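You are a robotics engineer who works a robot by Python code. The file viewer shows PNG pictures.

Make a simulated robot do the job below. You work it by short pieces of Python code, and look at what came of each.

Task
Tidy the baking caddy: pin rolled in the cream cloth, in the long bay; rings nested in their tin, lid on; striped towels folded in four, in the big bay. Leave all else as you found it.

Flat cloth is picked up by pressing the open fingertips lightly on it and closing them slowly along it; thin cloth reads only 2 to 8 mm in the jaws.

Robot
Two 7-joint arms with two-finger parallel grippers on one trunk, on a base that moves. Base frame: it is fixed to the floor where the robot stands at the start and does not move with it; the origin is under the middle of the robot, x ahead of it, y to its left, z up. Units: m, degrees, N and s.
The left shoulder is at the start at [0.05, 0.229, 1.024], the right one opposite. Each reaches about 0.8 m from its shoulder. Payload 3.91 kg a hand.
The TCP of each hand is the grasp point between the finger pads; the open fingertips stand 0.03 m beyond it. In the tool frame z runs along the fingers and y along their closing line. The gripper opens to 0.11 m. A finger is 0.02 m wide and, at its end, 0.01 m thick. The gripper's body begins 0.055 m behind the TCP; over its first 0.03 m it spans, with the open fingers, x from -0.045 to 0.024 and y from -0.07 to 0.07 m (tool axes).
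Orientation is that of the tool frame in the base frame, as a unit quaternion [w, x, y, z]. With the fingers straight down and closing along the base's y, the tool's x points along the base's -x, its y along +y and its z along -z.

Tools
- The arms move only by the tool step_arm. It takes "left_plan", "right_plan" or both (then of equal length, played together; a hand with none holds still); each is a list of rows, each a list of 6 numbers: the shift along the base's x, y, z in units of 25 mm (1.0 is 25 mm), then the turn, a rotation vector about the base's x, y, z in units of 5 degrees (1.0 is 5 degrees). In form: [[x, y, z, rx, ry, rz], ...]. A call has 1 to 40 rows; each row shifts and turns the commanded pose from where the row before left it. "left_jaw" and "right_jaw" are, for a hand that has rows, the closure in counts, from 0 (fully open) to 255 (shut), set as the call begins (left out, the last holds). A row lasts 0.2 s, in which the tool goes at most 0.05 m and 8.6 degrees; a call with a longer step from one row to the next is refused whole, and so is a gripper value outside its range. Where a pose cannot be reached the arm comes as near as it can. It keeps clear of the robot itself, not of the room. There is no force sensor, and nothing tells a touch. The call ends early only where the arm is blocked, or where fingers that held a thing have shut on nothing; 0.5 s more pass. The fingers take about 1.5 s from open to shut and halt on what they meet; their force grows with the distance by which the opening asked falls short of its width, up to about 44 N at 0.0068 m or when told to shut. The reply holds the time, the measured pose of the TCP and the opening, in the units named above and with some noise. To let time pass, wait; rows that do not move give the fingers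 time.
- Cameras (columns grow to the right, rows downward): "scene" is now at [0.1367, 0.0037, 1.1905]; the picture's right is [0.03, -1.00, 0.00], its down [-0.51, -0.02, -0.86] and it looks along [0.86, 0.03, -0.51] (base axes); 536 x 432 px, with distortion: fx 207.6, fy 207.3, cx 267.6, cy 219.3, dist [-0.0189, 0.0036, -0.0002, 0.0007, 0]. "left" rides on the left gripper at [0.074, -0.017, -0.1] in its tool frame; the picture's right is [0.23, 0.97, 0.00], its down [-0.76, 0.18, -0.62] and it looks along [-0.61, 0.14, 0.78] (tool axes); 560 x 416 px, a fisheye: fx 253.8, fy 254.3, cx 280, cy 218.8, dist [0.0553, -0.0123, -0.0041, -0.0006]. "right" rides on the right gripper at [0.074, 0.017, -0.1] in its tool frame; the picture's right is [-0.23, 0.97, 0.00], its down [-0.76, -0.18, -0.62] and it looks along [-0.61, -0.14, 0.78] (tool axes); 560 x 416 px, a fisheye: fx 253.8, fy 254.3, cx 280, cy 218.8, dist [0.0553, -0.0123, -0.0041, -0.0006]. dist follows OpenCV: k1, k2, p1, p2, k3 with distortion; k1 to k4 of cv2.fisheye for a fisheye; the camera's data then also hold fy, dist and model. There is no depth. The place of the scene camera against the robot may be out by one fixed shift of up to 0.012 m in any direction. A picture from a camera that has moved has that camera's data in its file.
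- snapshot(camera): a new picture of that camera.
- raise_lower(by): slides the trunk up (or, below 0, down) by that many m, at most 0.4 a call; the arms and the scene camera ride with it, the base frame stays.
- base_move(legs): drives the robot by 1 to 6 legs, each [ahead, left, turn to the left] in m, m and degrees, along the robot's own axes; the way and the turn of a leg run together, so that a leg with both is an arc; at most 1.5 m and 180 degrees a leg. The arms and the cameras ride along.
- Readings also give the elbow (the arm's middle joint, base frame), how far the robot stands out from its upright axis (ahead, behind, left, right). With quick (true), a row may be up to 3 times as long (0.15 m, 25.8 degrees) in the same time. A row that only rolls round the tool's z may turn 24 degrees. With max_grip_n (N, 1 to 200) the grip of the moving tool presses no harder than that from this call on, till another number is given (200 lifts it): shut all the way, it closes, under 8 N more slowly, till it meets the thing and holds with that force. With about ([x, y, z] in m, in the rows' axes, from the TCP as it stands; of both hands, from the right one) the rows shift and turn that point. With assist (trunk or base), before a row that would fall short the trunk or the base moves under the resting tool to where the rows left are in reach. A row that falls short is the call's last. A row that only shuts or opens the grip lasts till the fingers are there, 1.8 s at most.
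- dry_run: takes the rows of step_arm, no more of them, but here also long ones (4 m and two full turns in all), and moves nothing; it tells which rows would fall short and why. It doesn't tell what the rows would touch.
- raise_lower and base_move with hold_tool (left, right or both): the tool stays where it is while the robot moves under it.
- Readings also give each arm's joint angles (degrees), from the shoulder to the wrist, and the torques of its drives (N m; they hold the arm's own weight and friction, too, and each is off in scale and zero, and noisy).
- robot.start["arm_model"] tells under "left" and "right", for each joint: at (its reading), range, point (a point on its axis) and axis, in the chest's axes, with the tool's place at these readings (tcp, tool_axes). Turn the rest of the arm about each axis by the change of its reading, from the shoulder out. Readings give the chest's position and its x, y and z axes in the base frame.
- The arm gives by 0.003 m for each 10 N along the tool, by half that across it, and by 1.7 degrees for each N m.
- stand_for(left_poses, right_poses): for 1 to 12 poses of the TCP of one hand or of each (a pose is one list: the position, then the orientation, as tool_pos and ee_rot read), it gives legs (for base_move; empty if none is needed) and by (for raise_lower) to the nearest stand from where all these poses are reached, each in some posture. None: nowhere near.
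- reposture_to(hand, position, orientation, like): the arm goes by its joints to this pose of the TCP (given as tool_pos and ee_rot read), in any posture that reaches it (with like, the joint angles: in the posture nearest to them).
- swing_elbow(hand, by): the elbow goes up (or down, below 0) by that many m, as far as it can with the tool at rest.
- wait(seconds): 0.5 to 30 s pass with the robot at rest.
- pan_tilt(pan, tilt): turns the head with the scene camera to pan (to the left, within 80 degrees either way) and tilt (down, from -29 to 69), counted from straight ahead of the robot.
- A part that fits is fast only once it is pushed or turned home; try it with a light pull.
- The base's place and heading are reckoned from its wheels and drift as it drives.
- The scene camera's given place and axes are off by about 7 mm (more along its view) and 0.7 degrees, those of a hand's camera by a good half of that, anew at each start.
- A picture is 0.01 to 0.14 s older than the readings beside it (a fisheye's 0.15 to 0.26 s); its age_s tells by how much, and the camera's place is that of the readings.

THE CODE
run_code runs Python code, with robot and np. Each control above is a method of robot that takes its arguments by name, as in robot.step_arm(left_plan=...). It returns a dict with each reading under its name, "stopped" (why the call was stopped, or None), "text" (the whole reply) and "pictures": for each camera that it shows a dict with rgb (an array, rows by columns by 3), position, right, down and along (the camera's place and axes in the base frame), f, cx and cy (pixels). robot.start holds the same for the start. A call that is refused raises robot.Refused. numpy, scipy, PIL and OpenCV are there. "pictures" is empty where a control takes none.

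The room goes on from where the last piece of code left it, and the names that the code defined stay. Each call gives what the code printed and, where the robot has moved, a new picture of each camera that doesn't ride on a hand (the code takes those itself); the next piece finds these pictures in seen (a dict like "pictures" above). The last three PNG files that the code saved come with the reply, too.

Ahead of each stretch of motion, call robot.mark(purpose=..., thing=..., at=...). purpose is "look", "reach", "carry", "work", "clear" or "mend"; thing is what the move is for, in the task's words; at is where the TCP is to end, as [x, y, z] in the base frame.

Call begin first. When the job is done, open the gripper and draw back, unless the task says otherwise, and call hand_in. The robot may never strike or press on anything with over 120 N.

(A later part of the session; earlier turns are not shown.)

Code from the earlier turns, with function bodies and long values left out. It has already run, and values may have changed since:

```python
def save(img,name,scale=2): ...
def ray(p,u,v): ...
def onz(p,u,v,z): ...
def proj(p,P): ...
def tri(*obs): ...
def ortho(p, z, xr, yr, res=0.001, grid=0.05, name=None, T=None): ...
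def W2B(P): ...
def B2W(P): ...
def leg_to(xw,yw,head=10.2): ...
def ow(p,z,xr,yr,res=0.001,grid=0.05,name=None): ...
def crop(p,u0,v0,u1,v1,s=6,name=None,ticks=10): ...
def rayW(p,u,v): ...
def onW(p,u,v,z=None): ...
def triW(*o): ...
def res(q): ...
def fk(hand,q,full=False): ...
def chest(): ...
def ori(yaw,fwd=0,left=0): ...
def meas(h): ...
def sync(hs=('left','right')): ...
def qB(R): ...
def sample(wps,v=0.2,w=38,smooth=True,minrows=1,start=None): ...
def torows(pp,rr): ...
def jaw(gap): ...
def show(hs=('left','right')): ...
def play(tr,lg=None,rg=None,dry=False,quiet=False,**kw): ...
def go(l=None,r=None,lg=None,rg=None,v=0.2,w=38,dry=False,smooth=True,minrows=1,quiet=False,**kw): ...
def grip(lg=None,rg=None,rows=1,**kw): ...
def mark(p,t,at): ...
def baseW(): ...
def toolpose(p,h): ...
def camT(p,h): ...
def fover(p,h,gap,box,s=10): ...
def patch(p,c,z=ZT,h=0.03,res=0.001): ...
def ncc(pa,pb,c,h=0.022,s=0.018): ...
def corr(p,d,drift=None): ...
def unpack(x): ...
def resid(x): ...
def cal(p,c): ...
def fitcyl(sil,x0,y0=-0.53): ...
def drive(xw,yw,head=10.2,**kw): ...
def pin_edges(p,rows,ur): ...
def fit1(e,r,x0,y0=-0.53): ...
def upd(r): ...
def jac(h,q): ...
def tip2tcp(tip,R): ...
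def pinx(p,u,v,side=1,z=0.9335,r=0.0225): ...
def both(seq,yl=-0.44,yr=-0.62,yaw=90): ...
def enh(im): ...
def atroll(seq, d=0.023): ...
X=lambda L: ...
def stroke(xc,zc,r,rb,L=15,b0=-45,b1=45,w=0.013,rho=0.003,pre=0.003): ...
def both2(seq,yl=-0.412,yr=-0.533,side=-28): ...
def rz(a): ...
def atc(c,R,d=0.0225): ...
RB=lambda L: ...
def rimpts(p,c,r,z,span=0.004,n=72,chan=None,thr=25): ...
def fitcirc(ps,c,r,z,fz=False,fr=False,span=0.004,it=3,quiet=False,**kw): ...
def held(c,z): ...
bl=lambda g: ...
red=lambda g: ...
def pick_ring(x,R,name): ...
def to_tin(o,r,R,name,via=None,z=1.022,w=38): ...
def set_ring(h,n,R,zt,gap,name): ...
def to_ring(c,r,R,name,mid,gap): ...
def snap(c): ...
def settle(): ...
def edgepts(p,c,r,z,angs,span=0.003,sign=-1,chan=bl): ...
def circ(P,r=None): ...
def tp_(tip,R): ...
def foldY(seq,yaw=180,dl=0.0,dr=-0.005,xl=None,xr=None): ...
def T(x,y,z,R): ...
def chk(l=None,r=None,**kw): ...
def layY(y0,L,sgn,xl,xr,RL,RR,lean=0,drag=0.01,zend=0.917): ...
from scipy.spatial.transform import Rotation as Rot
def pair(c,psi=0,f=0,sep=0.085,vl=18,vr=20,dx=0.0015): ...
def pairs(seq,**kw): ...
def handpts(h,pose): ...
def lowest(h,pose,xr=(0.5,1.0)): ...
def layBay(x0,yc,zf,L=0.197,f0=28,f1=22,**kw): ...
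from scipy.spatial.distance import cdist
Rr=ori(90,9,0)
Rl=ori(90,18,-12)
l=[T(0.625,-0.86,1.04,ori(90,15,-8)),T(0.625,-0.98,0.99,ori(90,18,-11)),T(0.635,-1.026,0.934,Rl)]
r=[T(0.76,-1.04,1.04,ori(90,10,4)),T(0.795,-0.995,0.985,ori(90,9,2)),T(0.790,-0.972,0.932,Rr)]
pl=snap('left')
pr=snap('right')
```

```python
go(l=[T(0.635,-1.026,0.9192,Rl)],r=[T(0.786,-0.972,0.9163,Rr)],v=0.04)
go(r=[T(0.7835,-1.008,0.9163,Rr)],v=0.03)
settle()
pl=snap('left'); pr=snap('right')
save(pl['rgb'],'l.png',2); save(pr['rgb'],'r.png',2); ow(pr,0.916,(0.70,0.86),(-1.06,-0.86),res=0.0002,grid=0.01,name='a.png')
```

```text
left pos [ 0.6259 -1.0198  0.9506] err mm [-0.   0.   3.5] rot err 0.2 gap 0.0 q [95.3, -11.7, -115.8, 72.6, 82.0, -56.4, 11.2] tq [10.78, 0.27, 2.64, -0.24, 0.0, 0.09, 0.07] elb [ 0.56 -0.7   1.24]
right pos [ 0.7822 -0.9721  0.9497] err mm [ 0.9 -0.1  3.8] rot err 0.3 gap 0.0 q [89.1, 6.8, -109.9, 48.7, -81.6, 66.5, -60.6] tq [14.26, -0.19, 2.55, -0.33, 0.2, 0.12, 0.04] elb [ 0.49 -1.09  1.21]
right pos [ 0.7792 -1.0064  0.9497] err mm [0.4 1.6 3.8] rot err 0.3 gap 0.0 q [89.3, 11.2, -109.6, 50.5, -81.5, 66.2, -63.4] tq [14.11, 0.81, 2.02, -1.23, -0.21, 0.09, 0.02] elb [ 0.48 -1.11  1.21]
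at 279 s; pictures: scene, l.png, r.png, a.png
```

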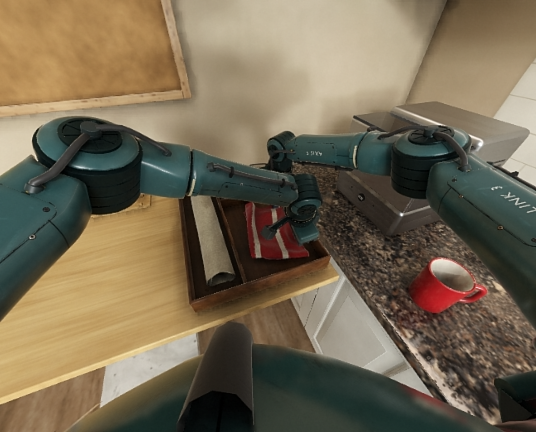

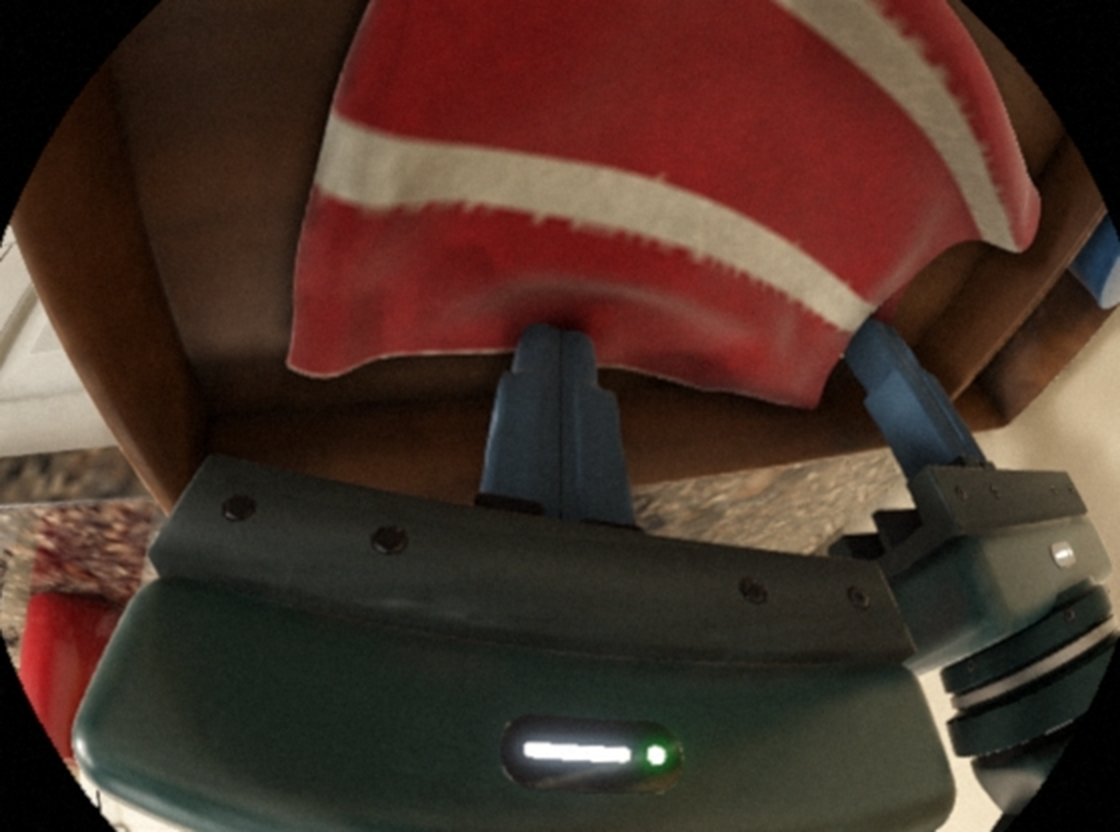

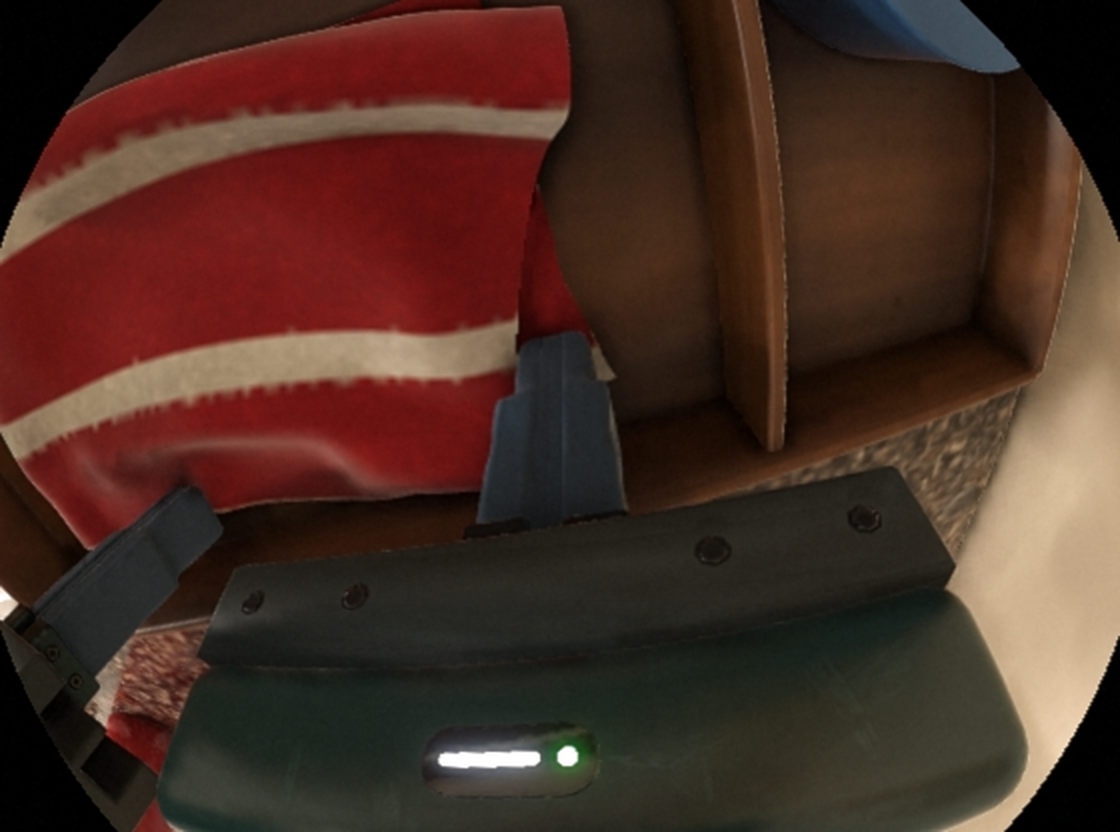

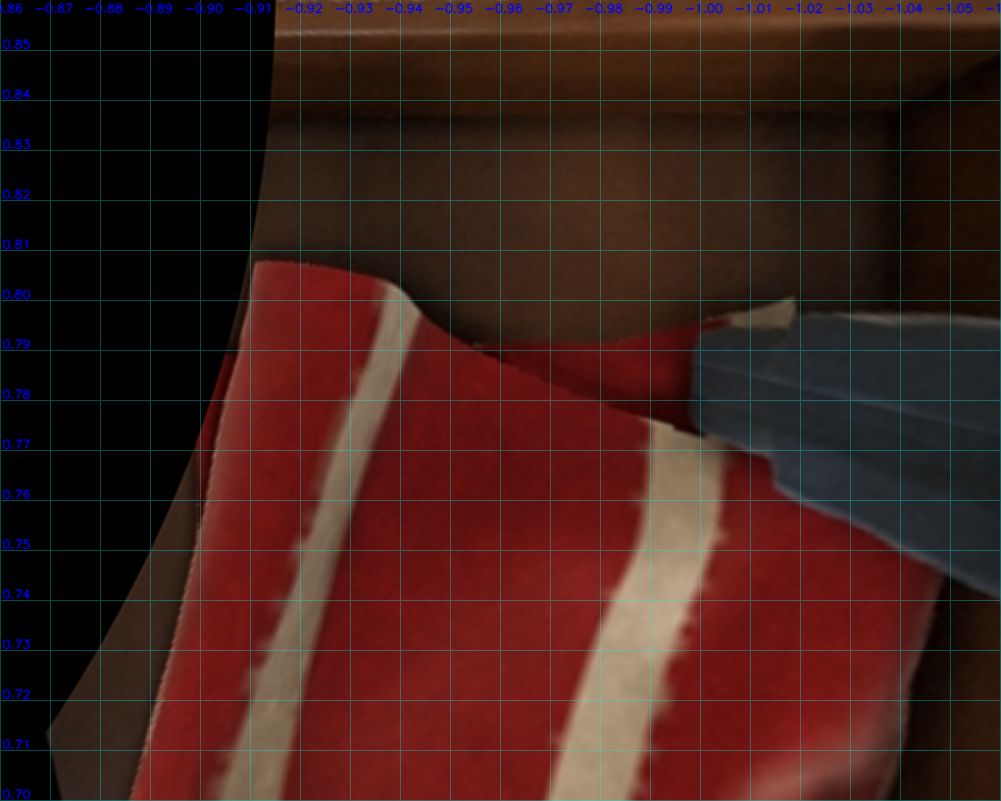

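```python
mark('mend','red striped towel',T(0.735,-0.995,0.94,Rr)[0])
go(l=[T(0.615,-1.016,0.9205,Rl)],r=[T(0.763,-0.960,0.918,Rr)],v=0.05,quiet=True)
Rr=ori(90,0,0)
l=[T(0.612,-1.01,0.97,Rl),T(0.60,-0.90,1.03,ori(90,12,-12)),T(0.62,-0.80,1.05,ori(90,10,-12))]
r=[T(0.763,-0.96,0.95,ori(90,8,0)),T(0.755,-0.985,0.955,ori(90,4,0)),T(0.735,-0.995,0.94,Rr)]
print(chk(l,r))
go(l=l,r=r,lg=0.03,rg=0.03,v=0.15)
settle()
pl=snap('left'); pr=snap('right')
save(pl['rgb'],'l.png',2); save(pr['rgb'],'r.png',2); ow(pr,0.916,(0.66,0.82),(-1.06,-0.86),res=0.0002,grid=0.01,name='a.png')
```

```text
10 rows; every row is in reach
OK
left pos [ 0.6142 -0.7937  1.0788] err mm [-0.8  0.1 -0.1] rot err 0.3 gap 0.03 q [115.3, 33.1, -111.0, 116.6, 95.2, -63.5, 2.7] tq [11.99, -1.02, 5.49, -1.47, -0.08, 0.05, 0.0] elb [ 0.56 -0.46  1.33]
right pos [ 0.7352 -0.9958  0.9704] err mm [ 0.2 -0.8  0.4] rot err 0.3 gap 0.03 q [93.3, 13.9, -110.5, 59.2, -76.7, 74.6, -59.4] tq [17.07, -0.93, 4.09, -1.24, 0.05, -0.03, 0.08] elb [ 0.47 -1.13  1.23]
at 285 s; pictures: scene, l.png, r.png, a.png
```

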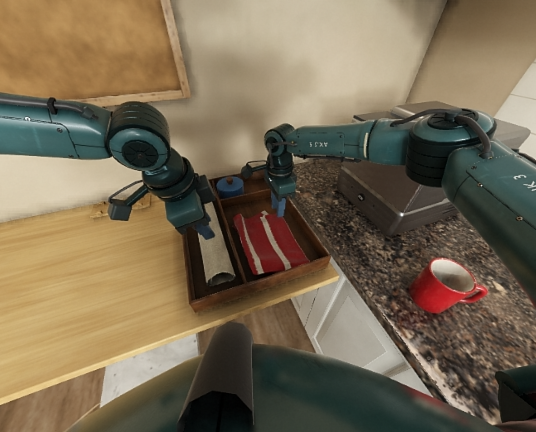

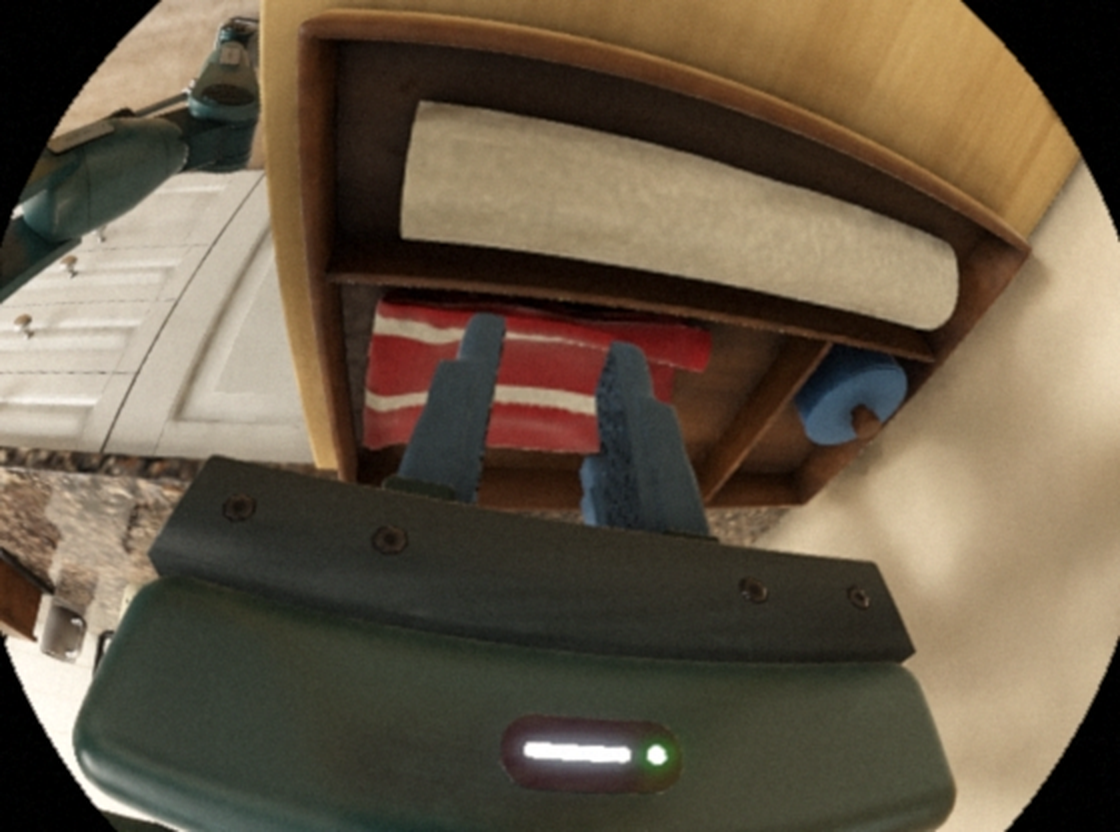

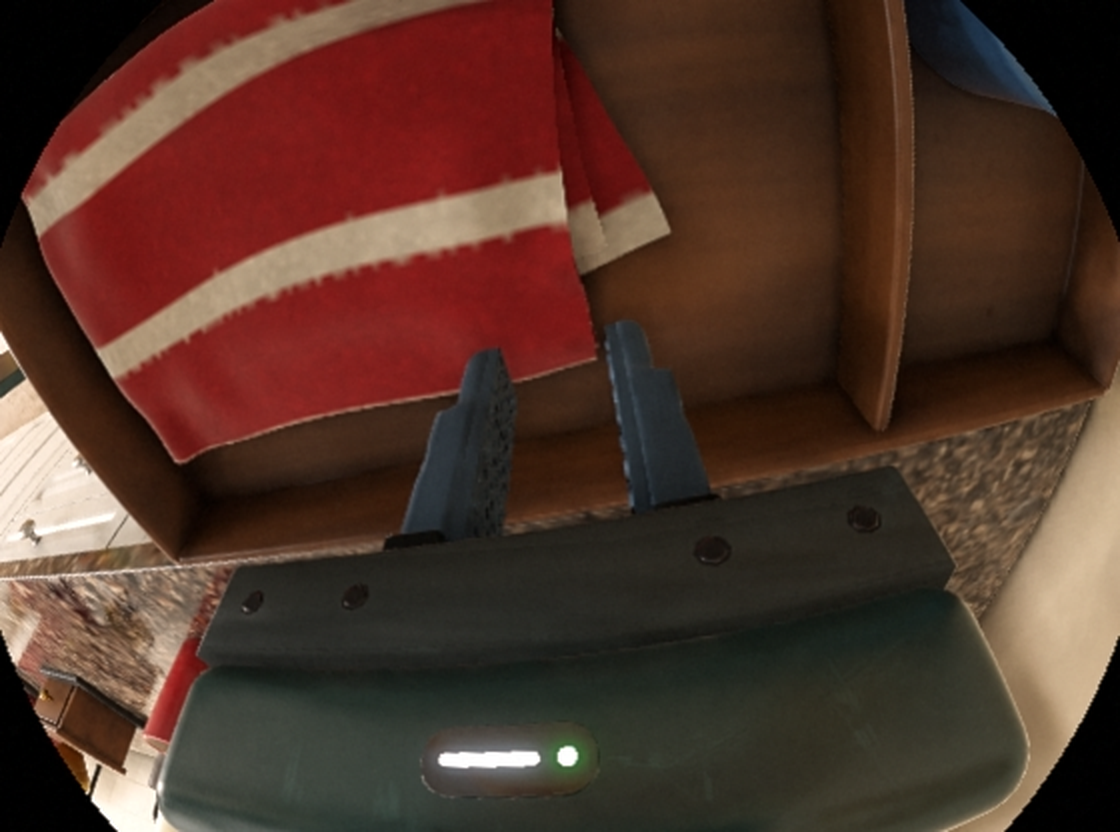

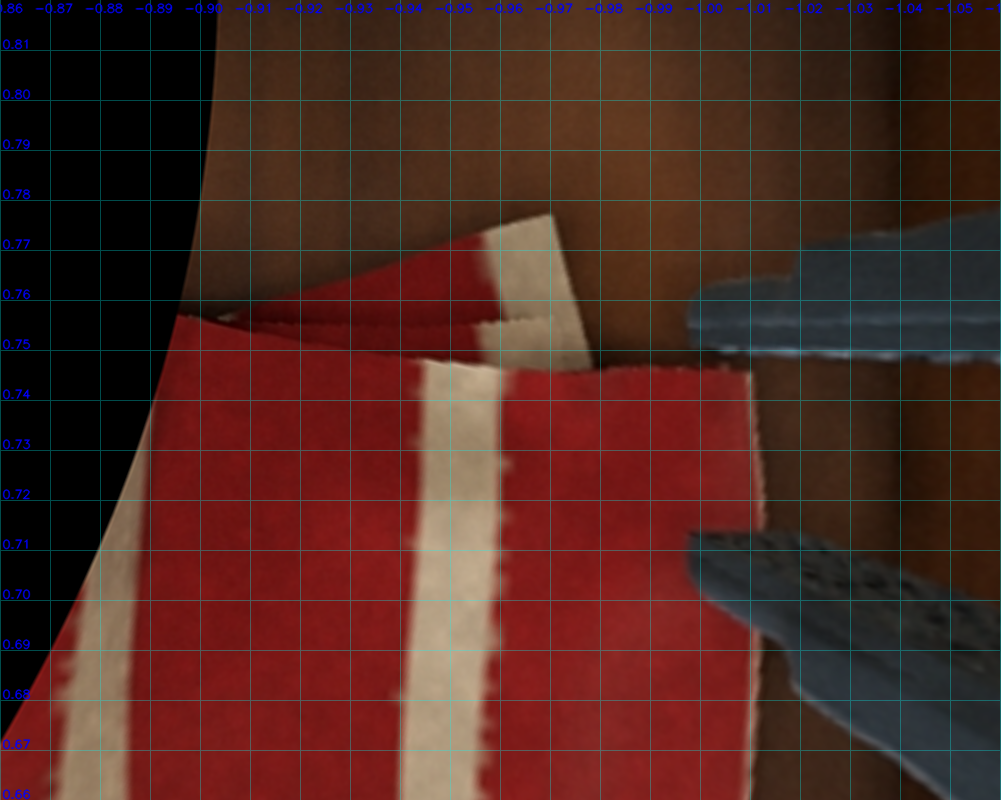

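```python
go(r=[T(0.7235,-1.004,0.9168,Rr)],v=0.05)
go(r=[T(0.710,-1.004,0.9168,Rr)],rg=0,max_grip_n=7.5,v=0.0095,smooth=False)
go(r=[T(0.705,-1.002,0.965,Rr)],rg=0,max_grip_n=25,v=0.08)
settle()
pl=snap('left'); pr=snap('right'); ps=snap('scene')
save(pl['rgb'],'l.png',2); save(pr['rgb'],'r.png',2); crop(ps,220,180,330,290,8,'c.png')
```

```text
right pos [ 0.7242 -1.0038  0.9488] err mm [0.7 0.2 2. ] rot err 0.4 gap 0.03 q [91.8, 16.3, -111.5, 62.7, -78.3, 71.9, -58.1] tq [14.65, 0.47, 3.77, -0.66, -0.08, -0.04, 0.01] elb [ 0.47 -1.14  1.23]
right pos [ 0.7101 -1.0042  0.949 ] err mm [ 0.1 -0.2  2.2] rot err 0.3 gap 0.0016 q [92.7, 18.7, -112.0, 68.0, -79.3, 71.2, -55.0] tq [14.7, -1.12, 4.37, -0.8, 0.14, -0.07, 0.03] elb [ 0.46 -1.15  1.23]
right pos [ 0.7051 -1.0021  0.9962] err mm [ 0.1 -0.1  1.2] rot err 0.3 gap 0.0016 q [97.4, 20.4, -110.1, 71.8, -77.6, 75.5, -53.5] tq [16.5, -0.45, 4.84, -0.96, 0.1, -0.03, 0.0] elb [ 0.46 -1.16  1.26]
at 290 s; pictures: scene, l.png, r.png, c.png
```

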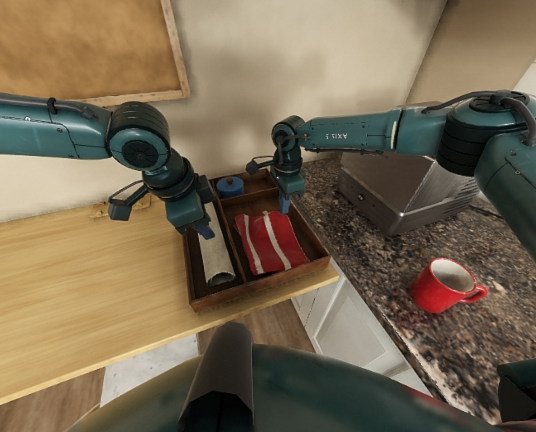

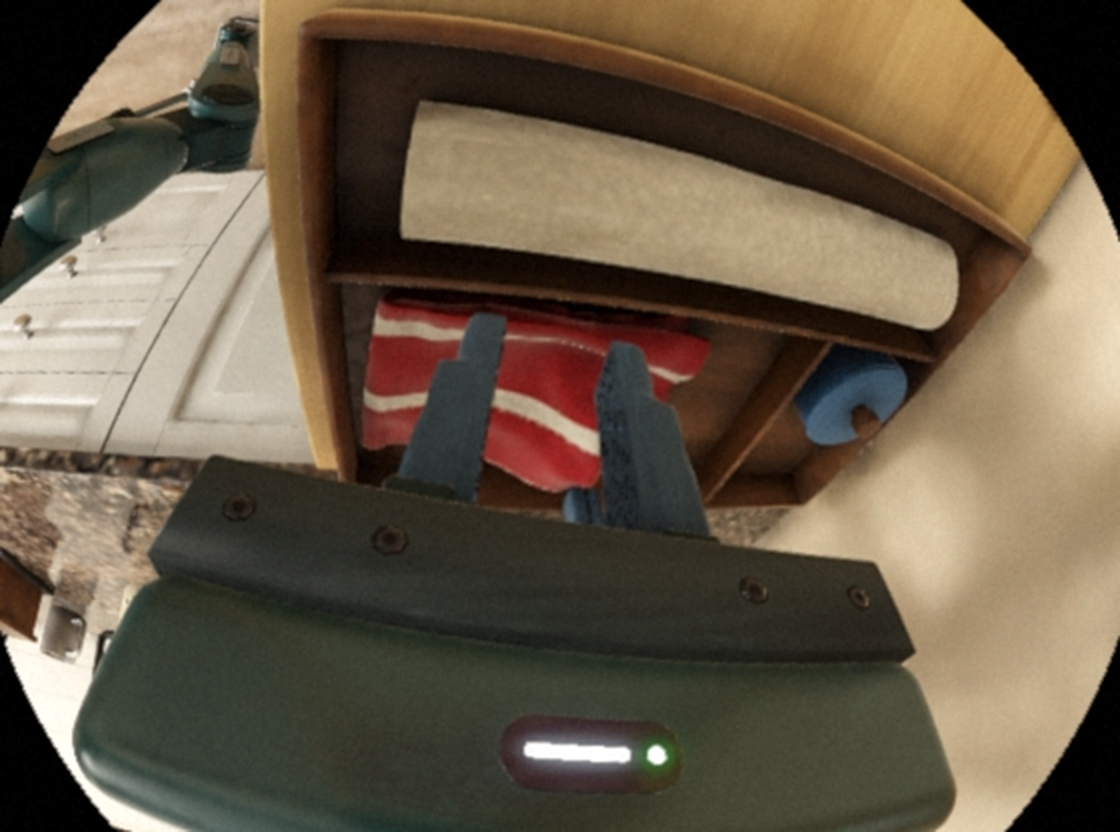

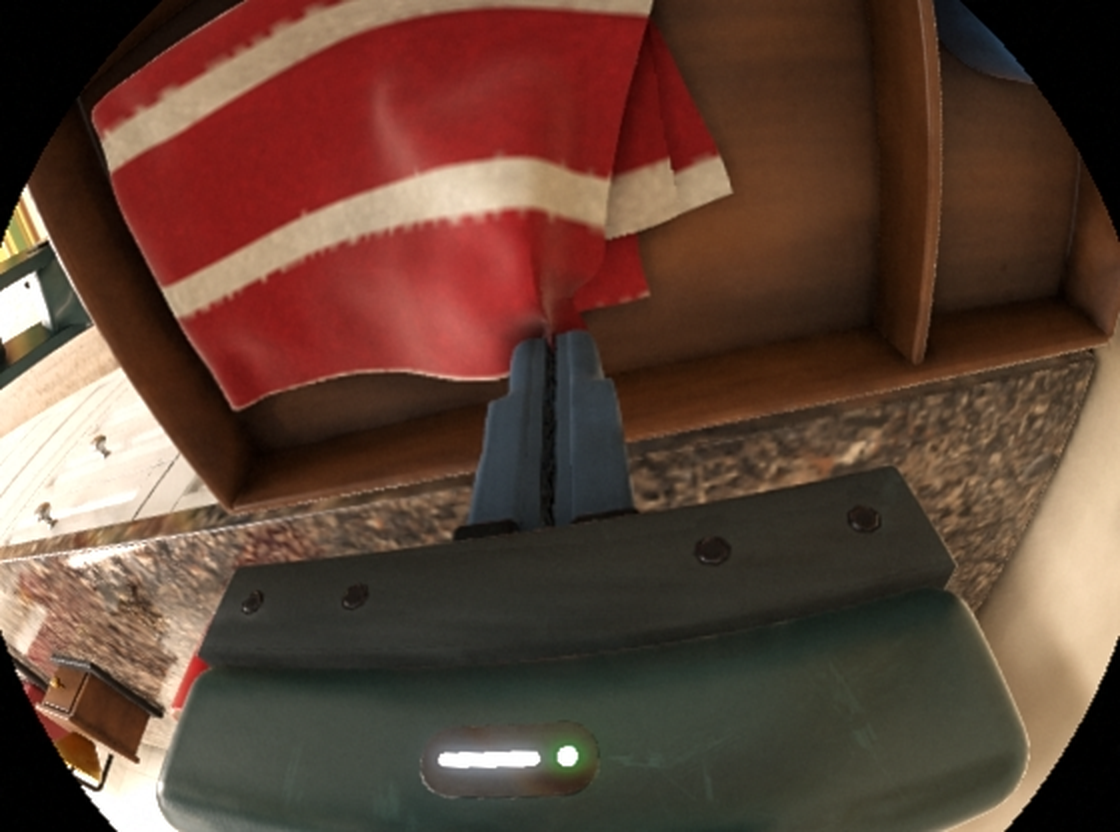

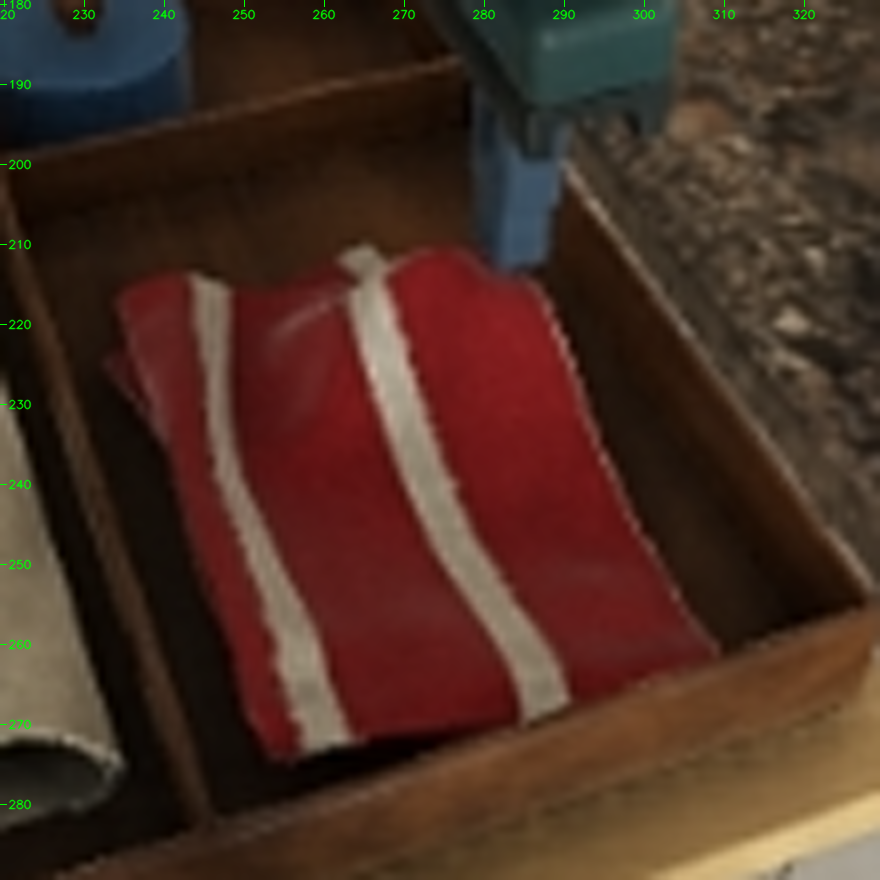

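```python
c4=onW(pr,325,148,0.915); print(c4)
Rl=ori(90,8,-10)
l=[T(0.66,-0.82,1.04,ori(90,10,-12)),T(0.715,-0.90,1.0,ori(90,9,-11)),T(c4[0]-0.024,c4[1]+0.010,0.945,Rl)]
r=[T(0.62,-1.01,1.035,ori(90,8,3)),T(0.54,-1.02,1.05,ori(90,12,6)),T(0.505,-1.025,1.04,ori(90,14,8))]
for a_,b_ in zip(l,r): print(cdist(handpts('left',a_),handpts('right',b_)).min())
res=chk(l+[T(c4[0]-0.024,c4[1]+0.010,0.914,Rl)],r+[r[-1]]); print(res)
if res=='OK':
    mark('mend','red striped towel',l[-1][0])
    go(l=l,r=r,lg=0.03,v=0.13)
    settle()
    pl=snap('left'); pr=snap('right'); ps=snap('scene')
    save(pl['rgb'],'l.png',2); save(pr['rgb'],'r.png',2); ow(pl,0.915,(0.66,0.82),(-1.06,-0.86),res=0.0002,grid=0.01,name='a.png')
```

```text
[ 0.74003809 -1.009003    0.915     ]
0.08201656375320553
0.09918977523724568
0.11495247093577536
12 rows; every row is in reach
OK
left pos [ 0.7111 -0.9933  0.9735] err mm [-0.8  0.5 -0.8] rot err 0.1 gap 0.03 q [91.7, -9.2, -109.4, 50.7, 99.5, -63.9, -18.8] tq [16.98, 0.67, 3.84, -1.09, -0.17, 0.25, 0.03] elb [ 0.57 -0.69  1.23]
right pos [ 0.4978 -1.0288  1.069 ] err mm [-0.   0.4  0.2] rot err 0.3 gap 0.0016 q [114.5, 62.0, -110.6, 135.0, -88.7, 68.9, -31.1] tq [9.46, -3.17, 4.49, -1.18, 0.0, -0.34, -0.01] elb [ 0.28 -1.3   1.29]
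at 294 s; pictures: scene, l.png, r.png, a.png
```

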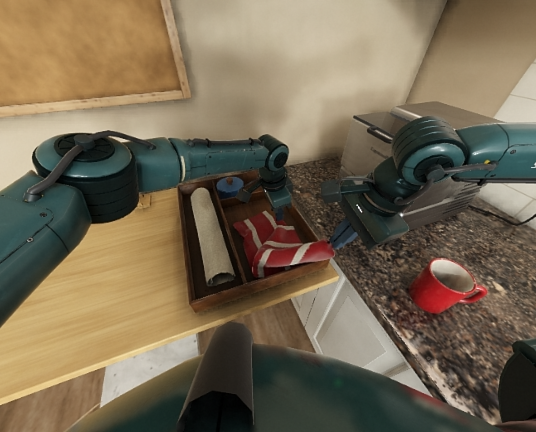

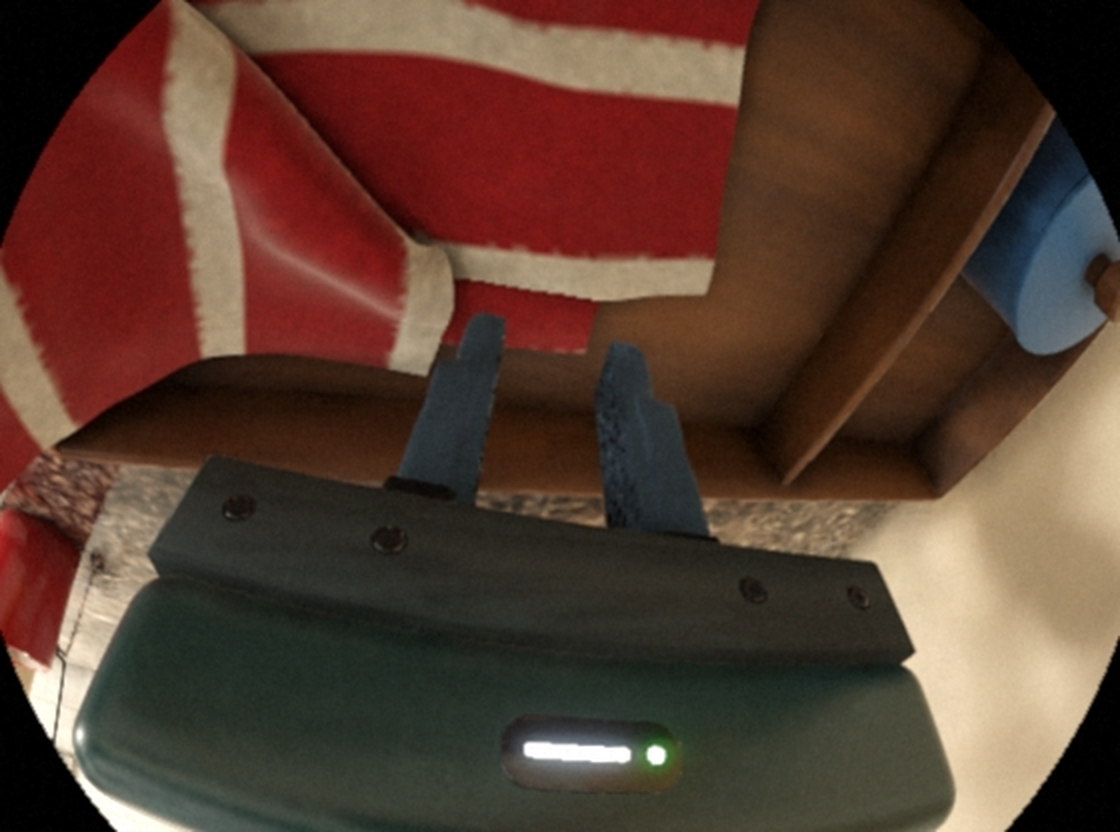

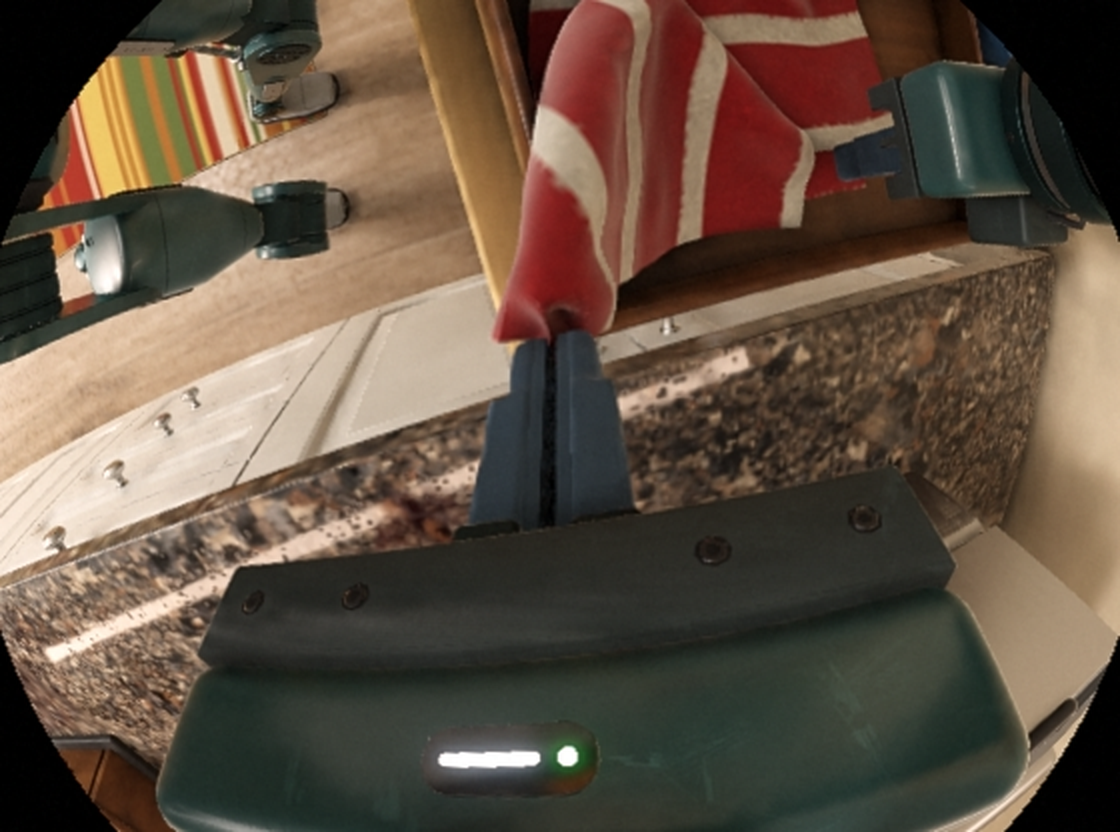

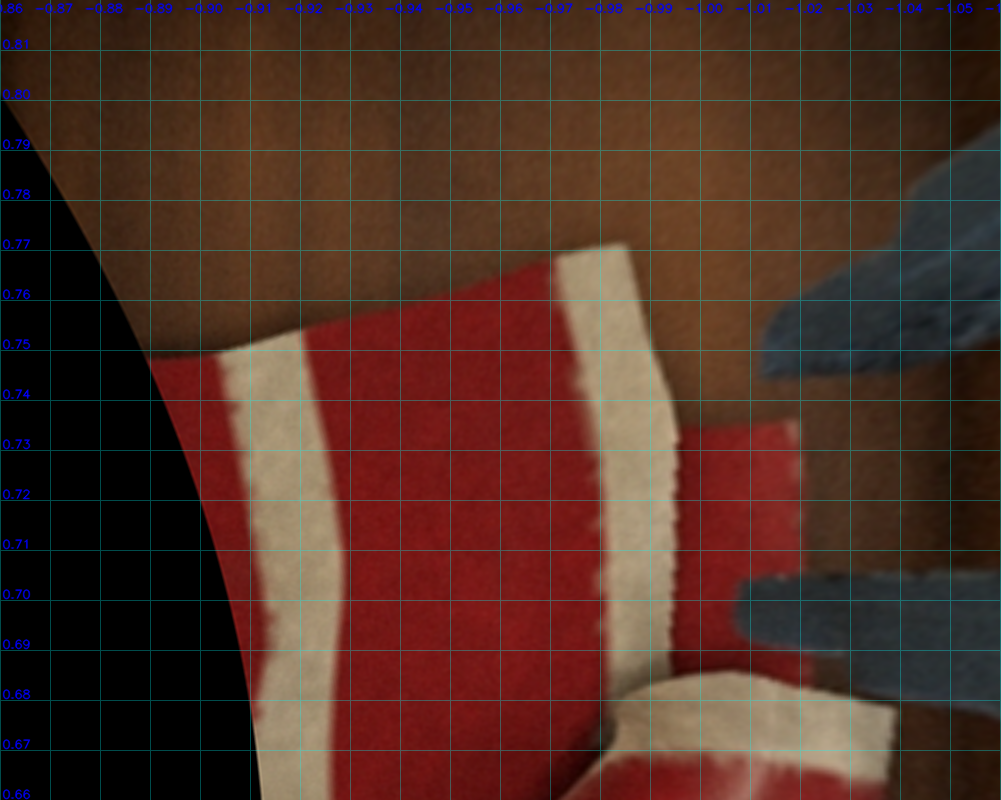

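```python
Rl=ori(90,0,-16)
l=[T(0.714,-1.015,0.93,Rl),T(0.714,-1.016,0.9175,Rl)]
res=chk(l); print(res)
if res=='OK':
    go(l=l,v=0.05)
    grip(lg=0,max_grip_n=7.5)
    pl=snap('left'); save(pl['rgb'],'l.png',2)
```

```text
4 rows; every row is in reach
OK
left pos [ 0.7144 -1.0074  0.95  ] err mm [0.4 0.3 3.7] rot err 0.2 gap 0.03 q [84.5, -11.6, -103.4, 38.3, 104.7, -64.0, -30.5] tq [12.05, -1.63, 1.91, -0.23, 0.01, 0.1, -0.02] elb [ 0.56 -0.7   1.19]
left pos [ 0.7134 -1.0078  0.9498] err mm [-0.6 -0.   3.5] rot err 0.5 gap 0.0016 q [84.4, -11.6, -103.1, 38.3, 104.6, -64.0, -30.7] tq [12.7, 0.35, 1.65, -0.25, -0.14, -0.05, 0.01] elb [ 0.56 -0.7   1.19]
at 298 s; pictures: scene, l.png
```

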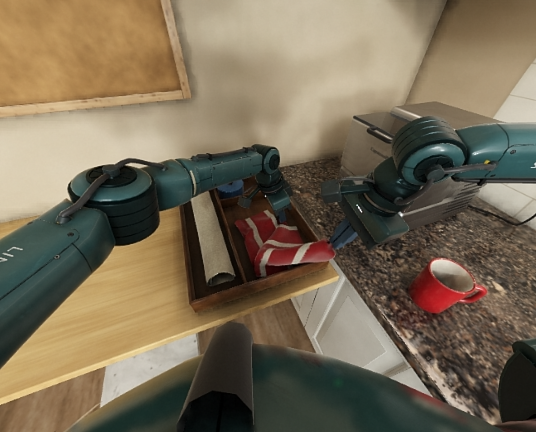

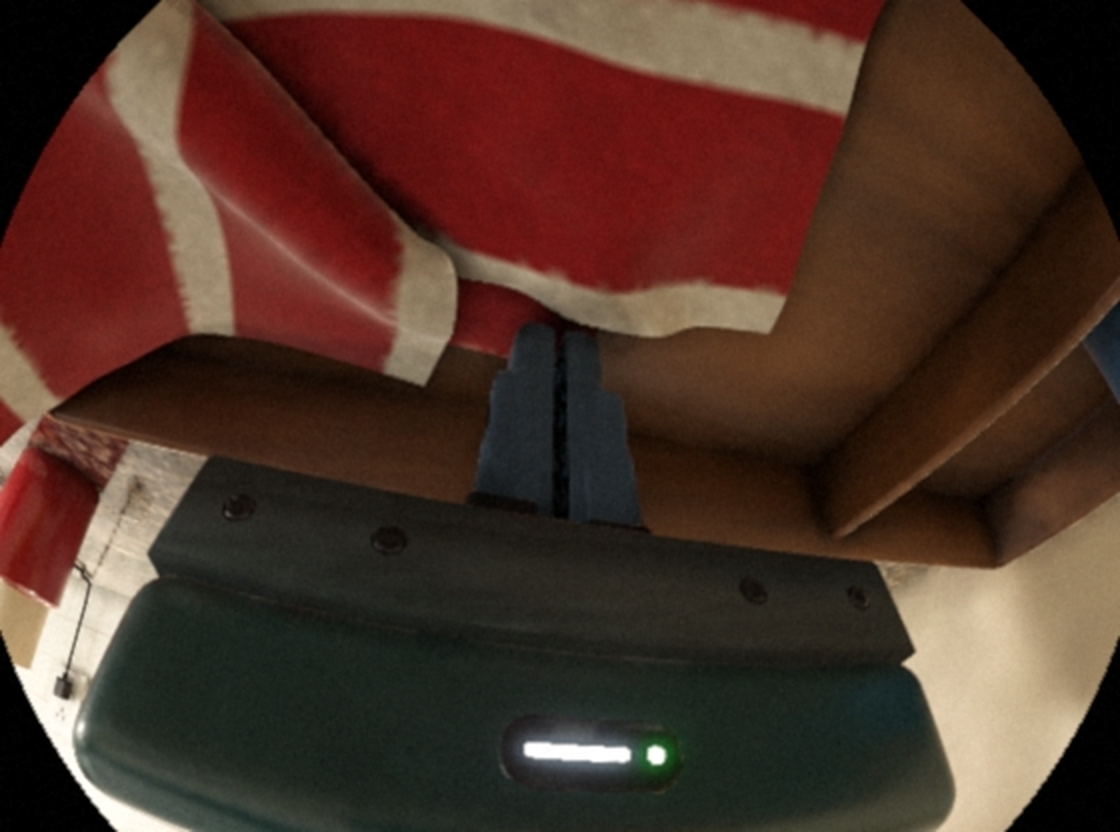

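```python
def bodyT(xb,yb,z,yaw,fwd=0,left=0):
    b,hd=baseW(); th=hd-10.2
    Q=Rot.from_euler('z',th,degrees=True)
    P=Q.apply([xb,yb,0])+np.array([b[0],b[1],z])
    return T(*P,Q*ori(yaw,fwd,left))
l=[T(0.72,-1.0,1.0,ori(92,8,-17)),T(0.76,-0.96,1.15,ori(100,22,-20)),T(0.755,-0.90,1.28,ori(120,28,-18)),T(0.70,-0.77,1.30,ori(148,25,-8)),bodyT(0.40,0.168,1.29,180,20)]
r=[T(0.505,-1.025,1.07,ori(92,14,8)),T(0.50,-1.03,1.17,ori(100,14,8)),T(0.50,-1.04,1.28,ori(120,14,5)),T(0.52,-1.035,1.30,ori(148,16,2)),bodyT(0.40,-0.168,1.29,180,20)]
print([np.linalg.norm((a_[0]+a_[1].apply([0,0,.03]))-(b_[0]+b_[1].apply([0,0,.03]))).round(3) for a_,b_ in zip(l,r)])
res=chk(l,r); print(res)
if res=='OK':
    mark('mend','red striped towel',l[-1][0])
    go(l=l,r=r,lg=0,rg=0,max_grip_n=25,v=0.17)
    settle()
    pl=snap('left'); pr=snap('right'); ps=snap('scene')
    save(pl['rgb'],'l.png',1); save(pr['rgb'],'r.png',1); save(ps['rgb'],'s.png',2)
```

```text
[np.float64(0.227), np.float64(0.27), np.float64(0.291), np.float64(0.32), np.float64(0.336)]
19 rows; every row is in reach
OK
left pos [ 0.6029 -0.6912  1.3175] err mm [-1.1  0.8 -0.7] rot err 0.2 gap 0.0016 q [146.6, 43.1, -104.3, 108.6, 118.2, -92.6, 62.5] tq [8.8, -3.79, 3.84, -3.55, -0.25, 0.0, -0.02] elb [ 0.46 -0.4   1.42]
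right pos [ 0.5314 -1.0195  1.3189] err mm [0.7 0.4 0.7] rot err 0.2 gap 0.0016 q [132.7, 43.6, -87.1, 107.9, -68.2, 102.5, -112.6] tq [9.7, -2.69, 4.19, -2.96, -0.15, -0.16, 0.03] elb [ 0.32 -1.24  1.39]
at 303 s; pictures: scene, l.png, r.png, s.png
```

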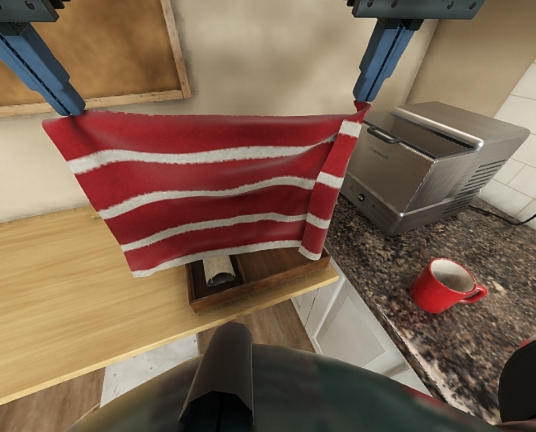

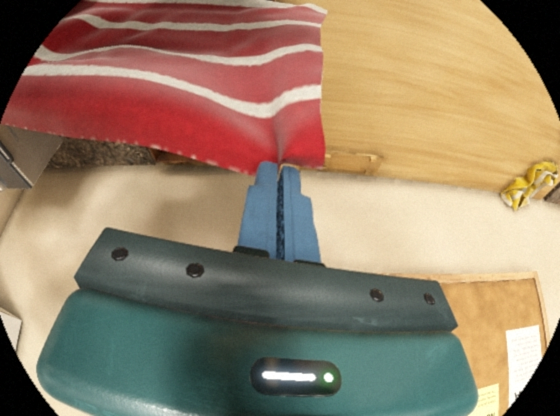

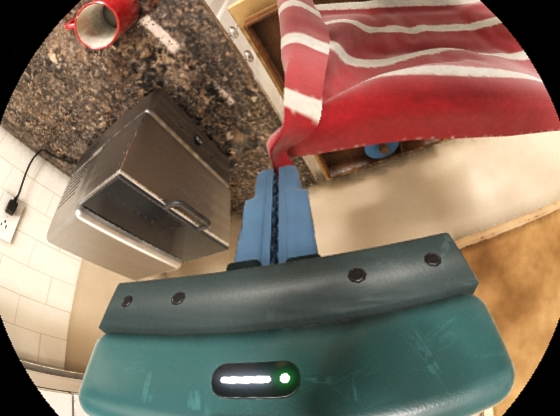

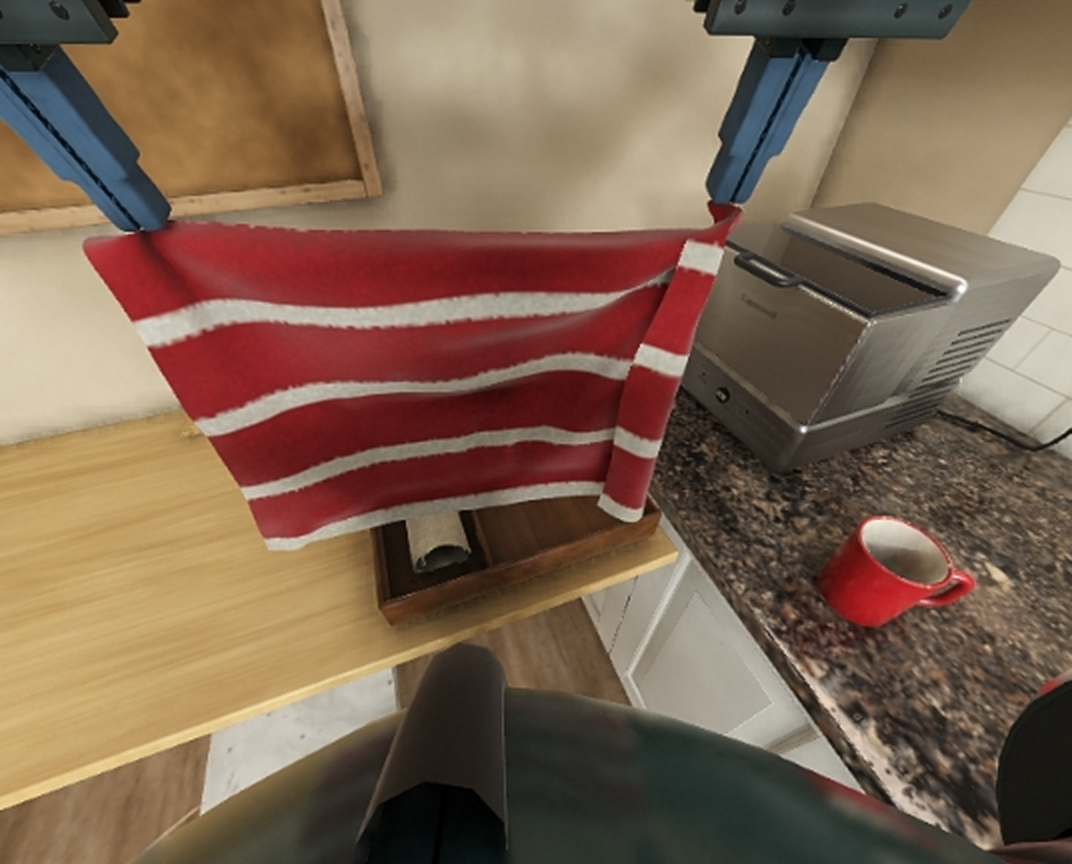

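```python
print(triW((pl,326,11),(ps,135,275)), triW((pr,279,3),(ps,301,250)))
mark('mend','red striped towel',np.array([0.60,-0.27,1.32]))
drive(0.20,-0.43,head=10.2)
print(baseW()); show()
ps=snap('scene'); pl=snap('left'); pr=snap('right')
save(pl['rgb'],'l.png',1); save(pr['rgb'],'r.png',1); save(ps['rgb'],'s.png',2)
```

```text
(array([ 0.5795, -0.6508,  1.0176]), [0.001, 0.001]) (array([ 0.5179, -0.9755,  1.0136]), [0.0125, 0.0125])
base (array([ 0.1957, -0.4266]), 10.4) None [0.2701, -0.3828, 1.2246]
(array([ 0.1957, -0.4266]), 10.4)
left pos [ 0.5851 -0.2553  1.3174] err mm [0. 0. 0.] rot err 0.0 gap 0.0016 q [146.5, 43.0, -104.4, 108.5, 118.2, -92.6, 62.3] tq [9.38, -3.31, 4.12, -3.18, -0.27, 0.1, 0.06] elb [0.38 0.   1.42]
right pos [ 0.5858 -0.5913  1.3192] err mm [0. 0. 0.] rot err 0.0 gap 0.0016 q [132.7, 43.6, -87.2, 107.9, -68.2, 102.5, -112.5] tq [9.11, -2.5, 4.0, -3.17, -0.26, -0.18, 0.03] elb [ 0.42 -0.85  1.39]
at 307 s; pictures: scene, l.png, r.png, s.png
```

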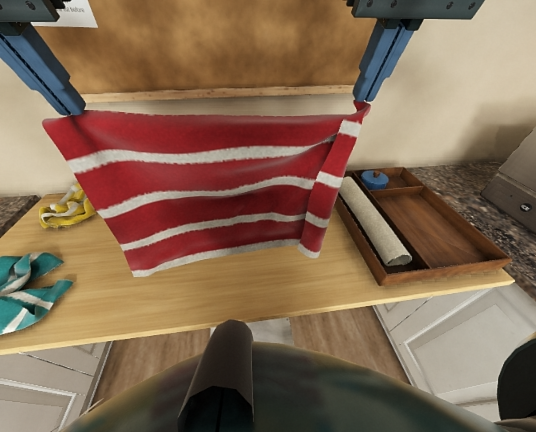

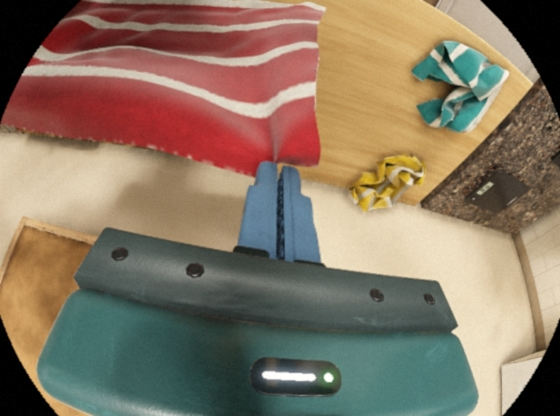

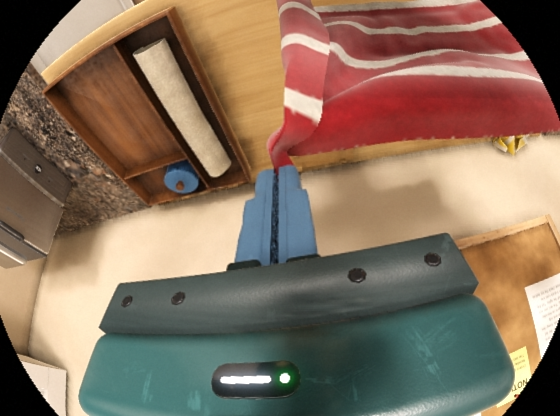

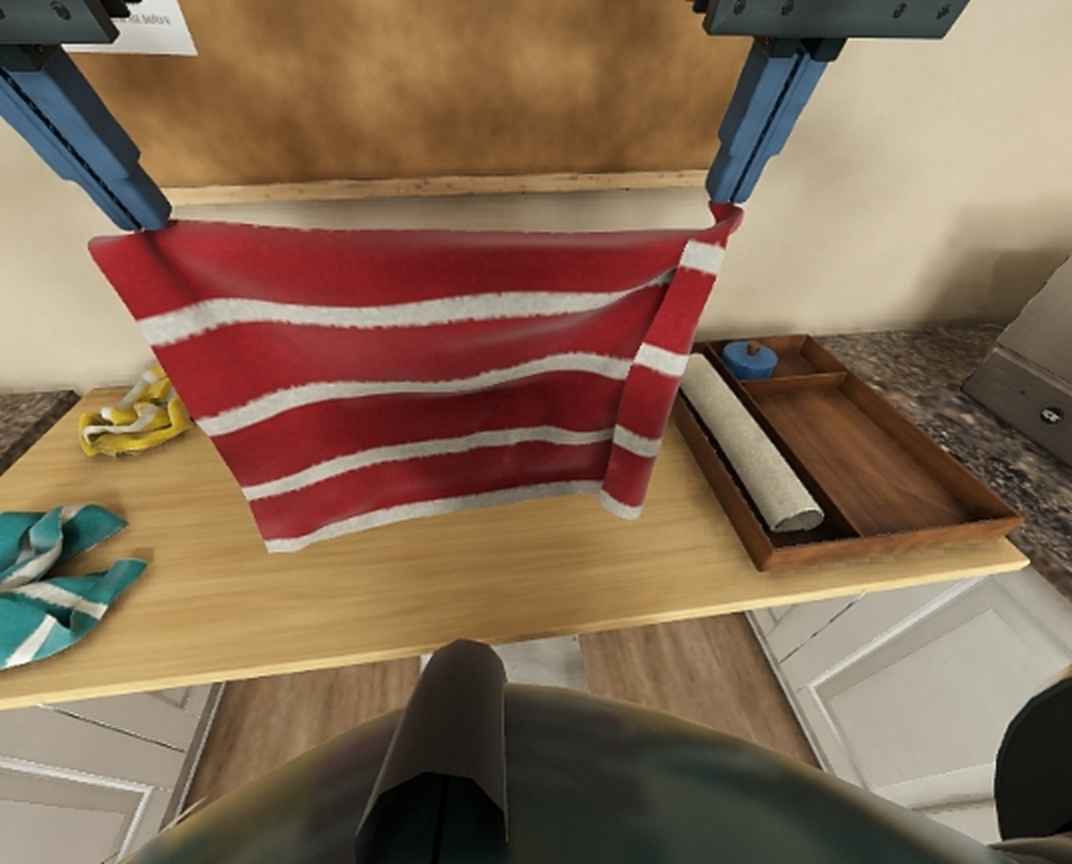

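```python
pts=[(0.53,0.30,15),(0.55,0.274,12),(0.60,0.258,9),(0.66,0.215,6),(0.72,0.145,4),(0.77,0.07,2),(0.798,0.025,0),(0.808,0.002,0)]
l=[T(x,-0.253,0.911+z,ori(180,f)) for x,z,f in pts]
r=[T(x,-0.597,0.911+z,ori(yw,f)) for (x,z,f),yw in zip(pts,[215,220,218,212,207,203,200,200])]
res=chk(l,r); print(res)
if res=='OK':
    mark('mend','red striped towel',l[-1][0])
    go(l=l,r=r,v=0.15)
    settle()
    pl=snap('left'); pr=snap('right'); ps=snap('scene')
    save(pl['rgb'],'l.png',1); save(pr['rgb'],'r.png',1); ow(ps,0.911,(0.45,0.95),(-0.72,-0.12),res=0.0007,name='a.png')
```

```text
18 rows; every row is in reach
OK
left pos [ 0.808  -0.2555  0.944 ] err mm [ 0.  -2.5  1. ] rot err 0.1 gap 0.0016 q [91.4, 15.9, -116.5, 49.3, 108.8, -71.6, 29.9] tq [16.38, 1.12, 3.06, -2.06, -0.24, -0.29, -0.02] elb [ 0.55 -0.13  1.22]
right pos [ 0.8087 -0.5985  0.9431] err mm [ 0.7 -1.5  0.1] rot err 0.4 gap 0.0016 q [85.5, 18.4, -101.6, 49.5, -84.4, 77.3, -168.9] tq [16.15, 0.27, 3.08, -1.35, -0.25, 0.18, -0.01] elb [ 0.55 -0.73  1.2 ]
at 314 s; pictures: scene, l.png, r.png, a.png
```

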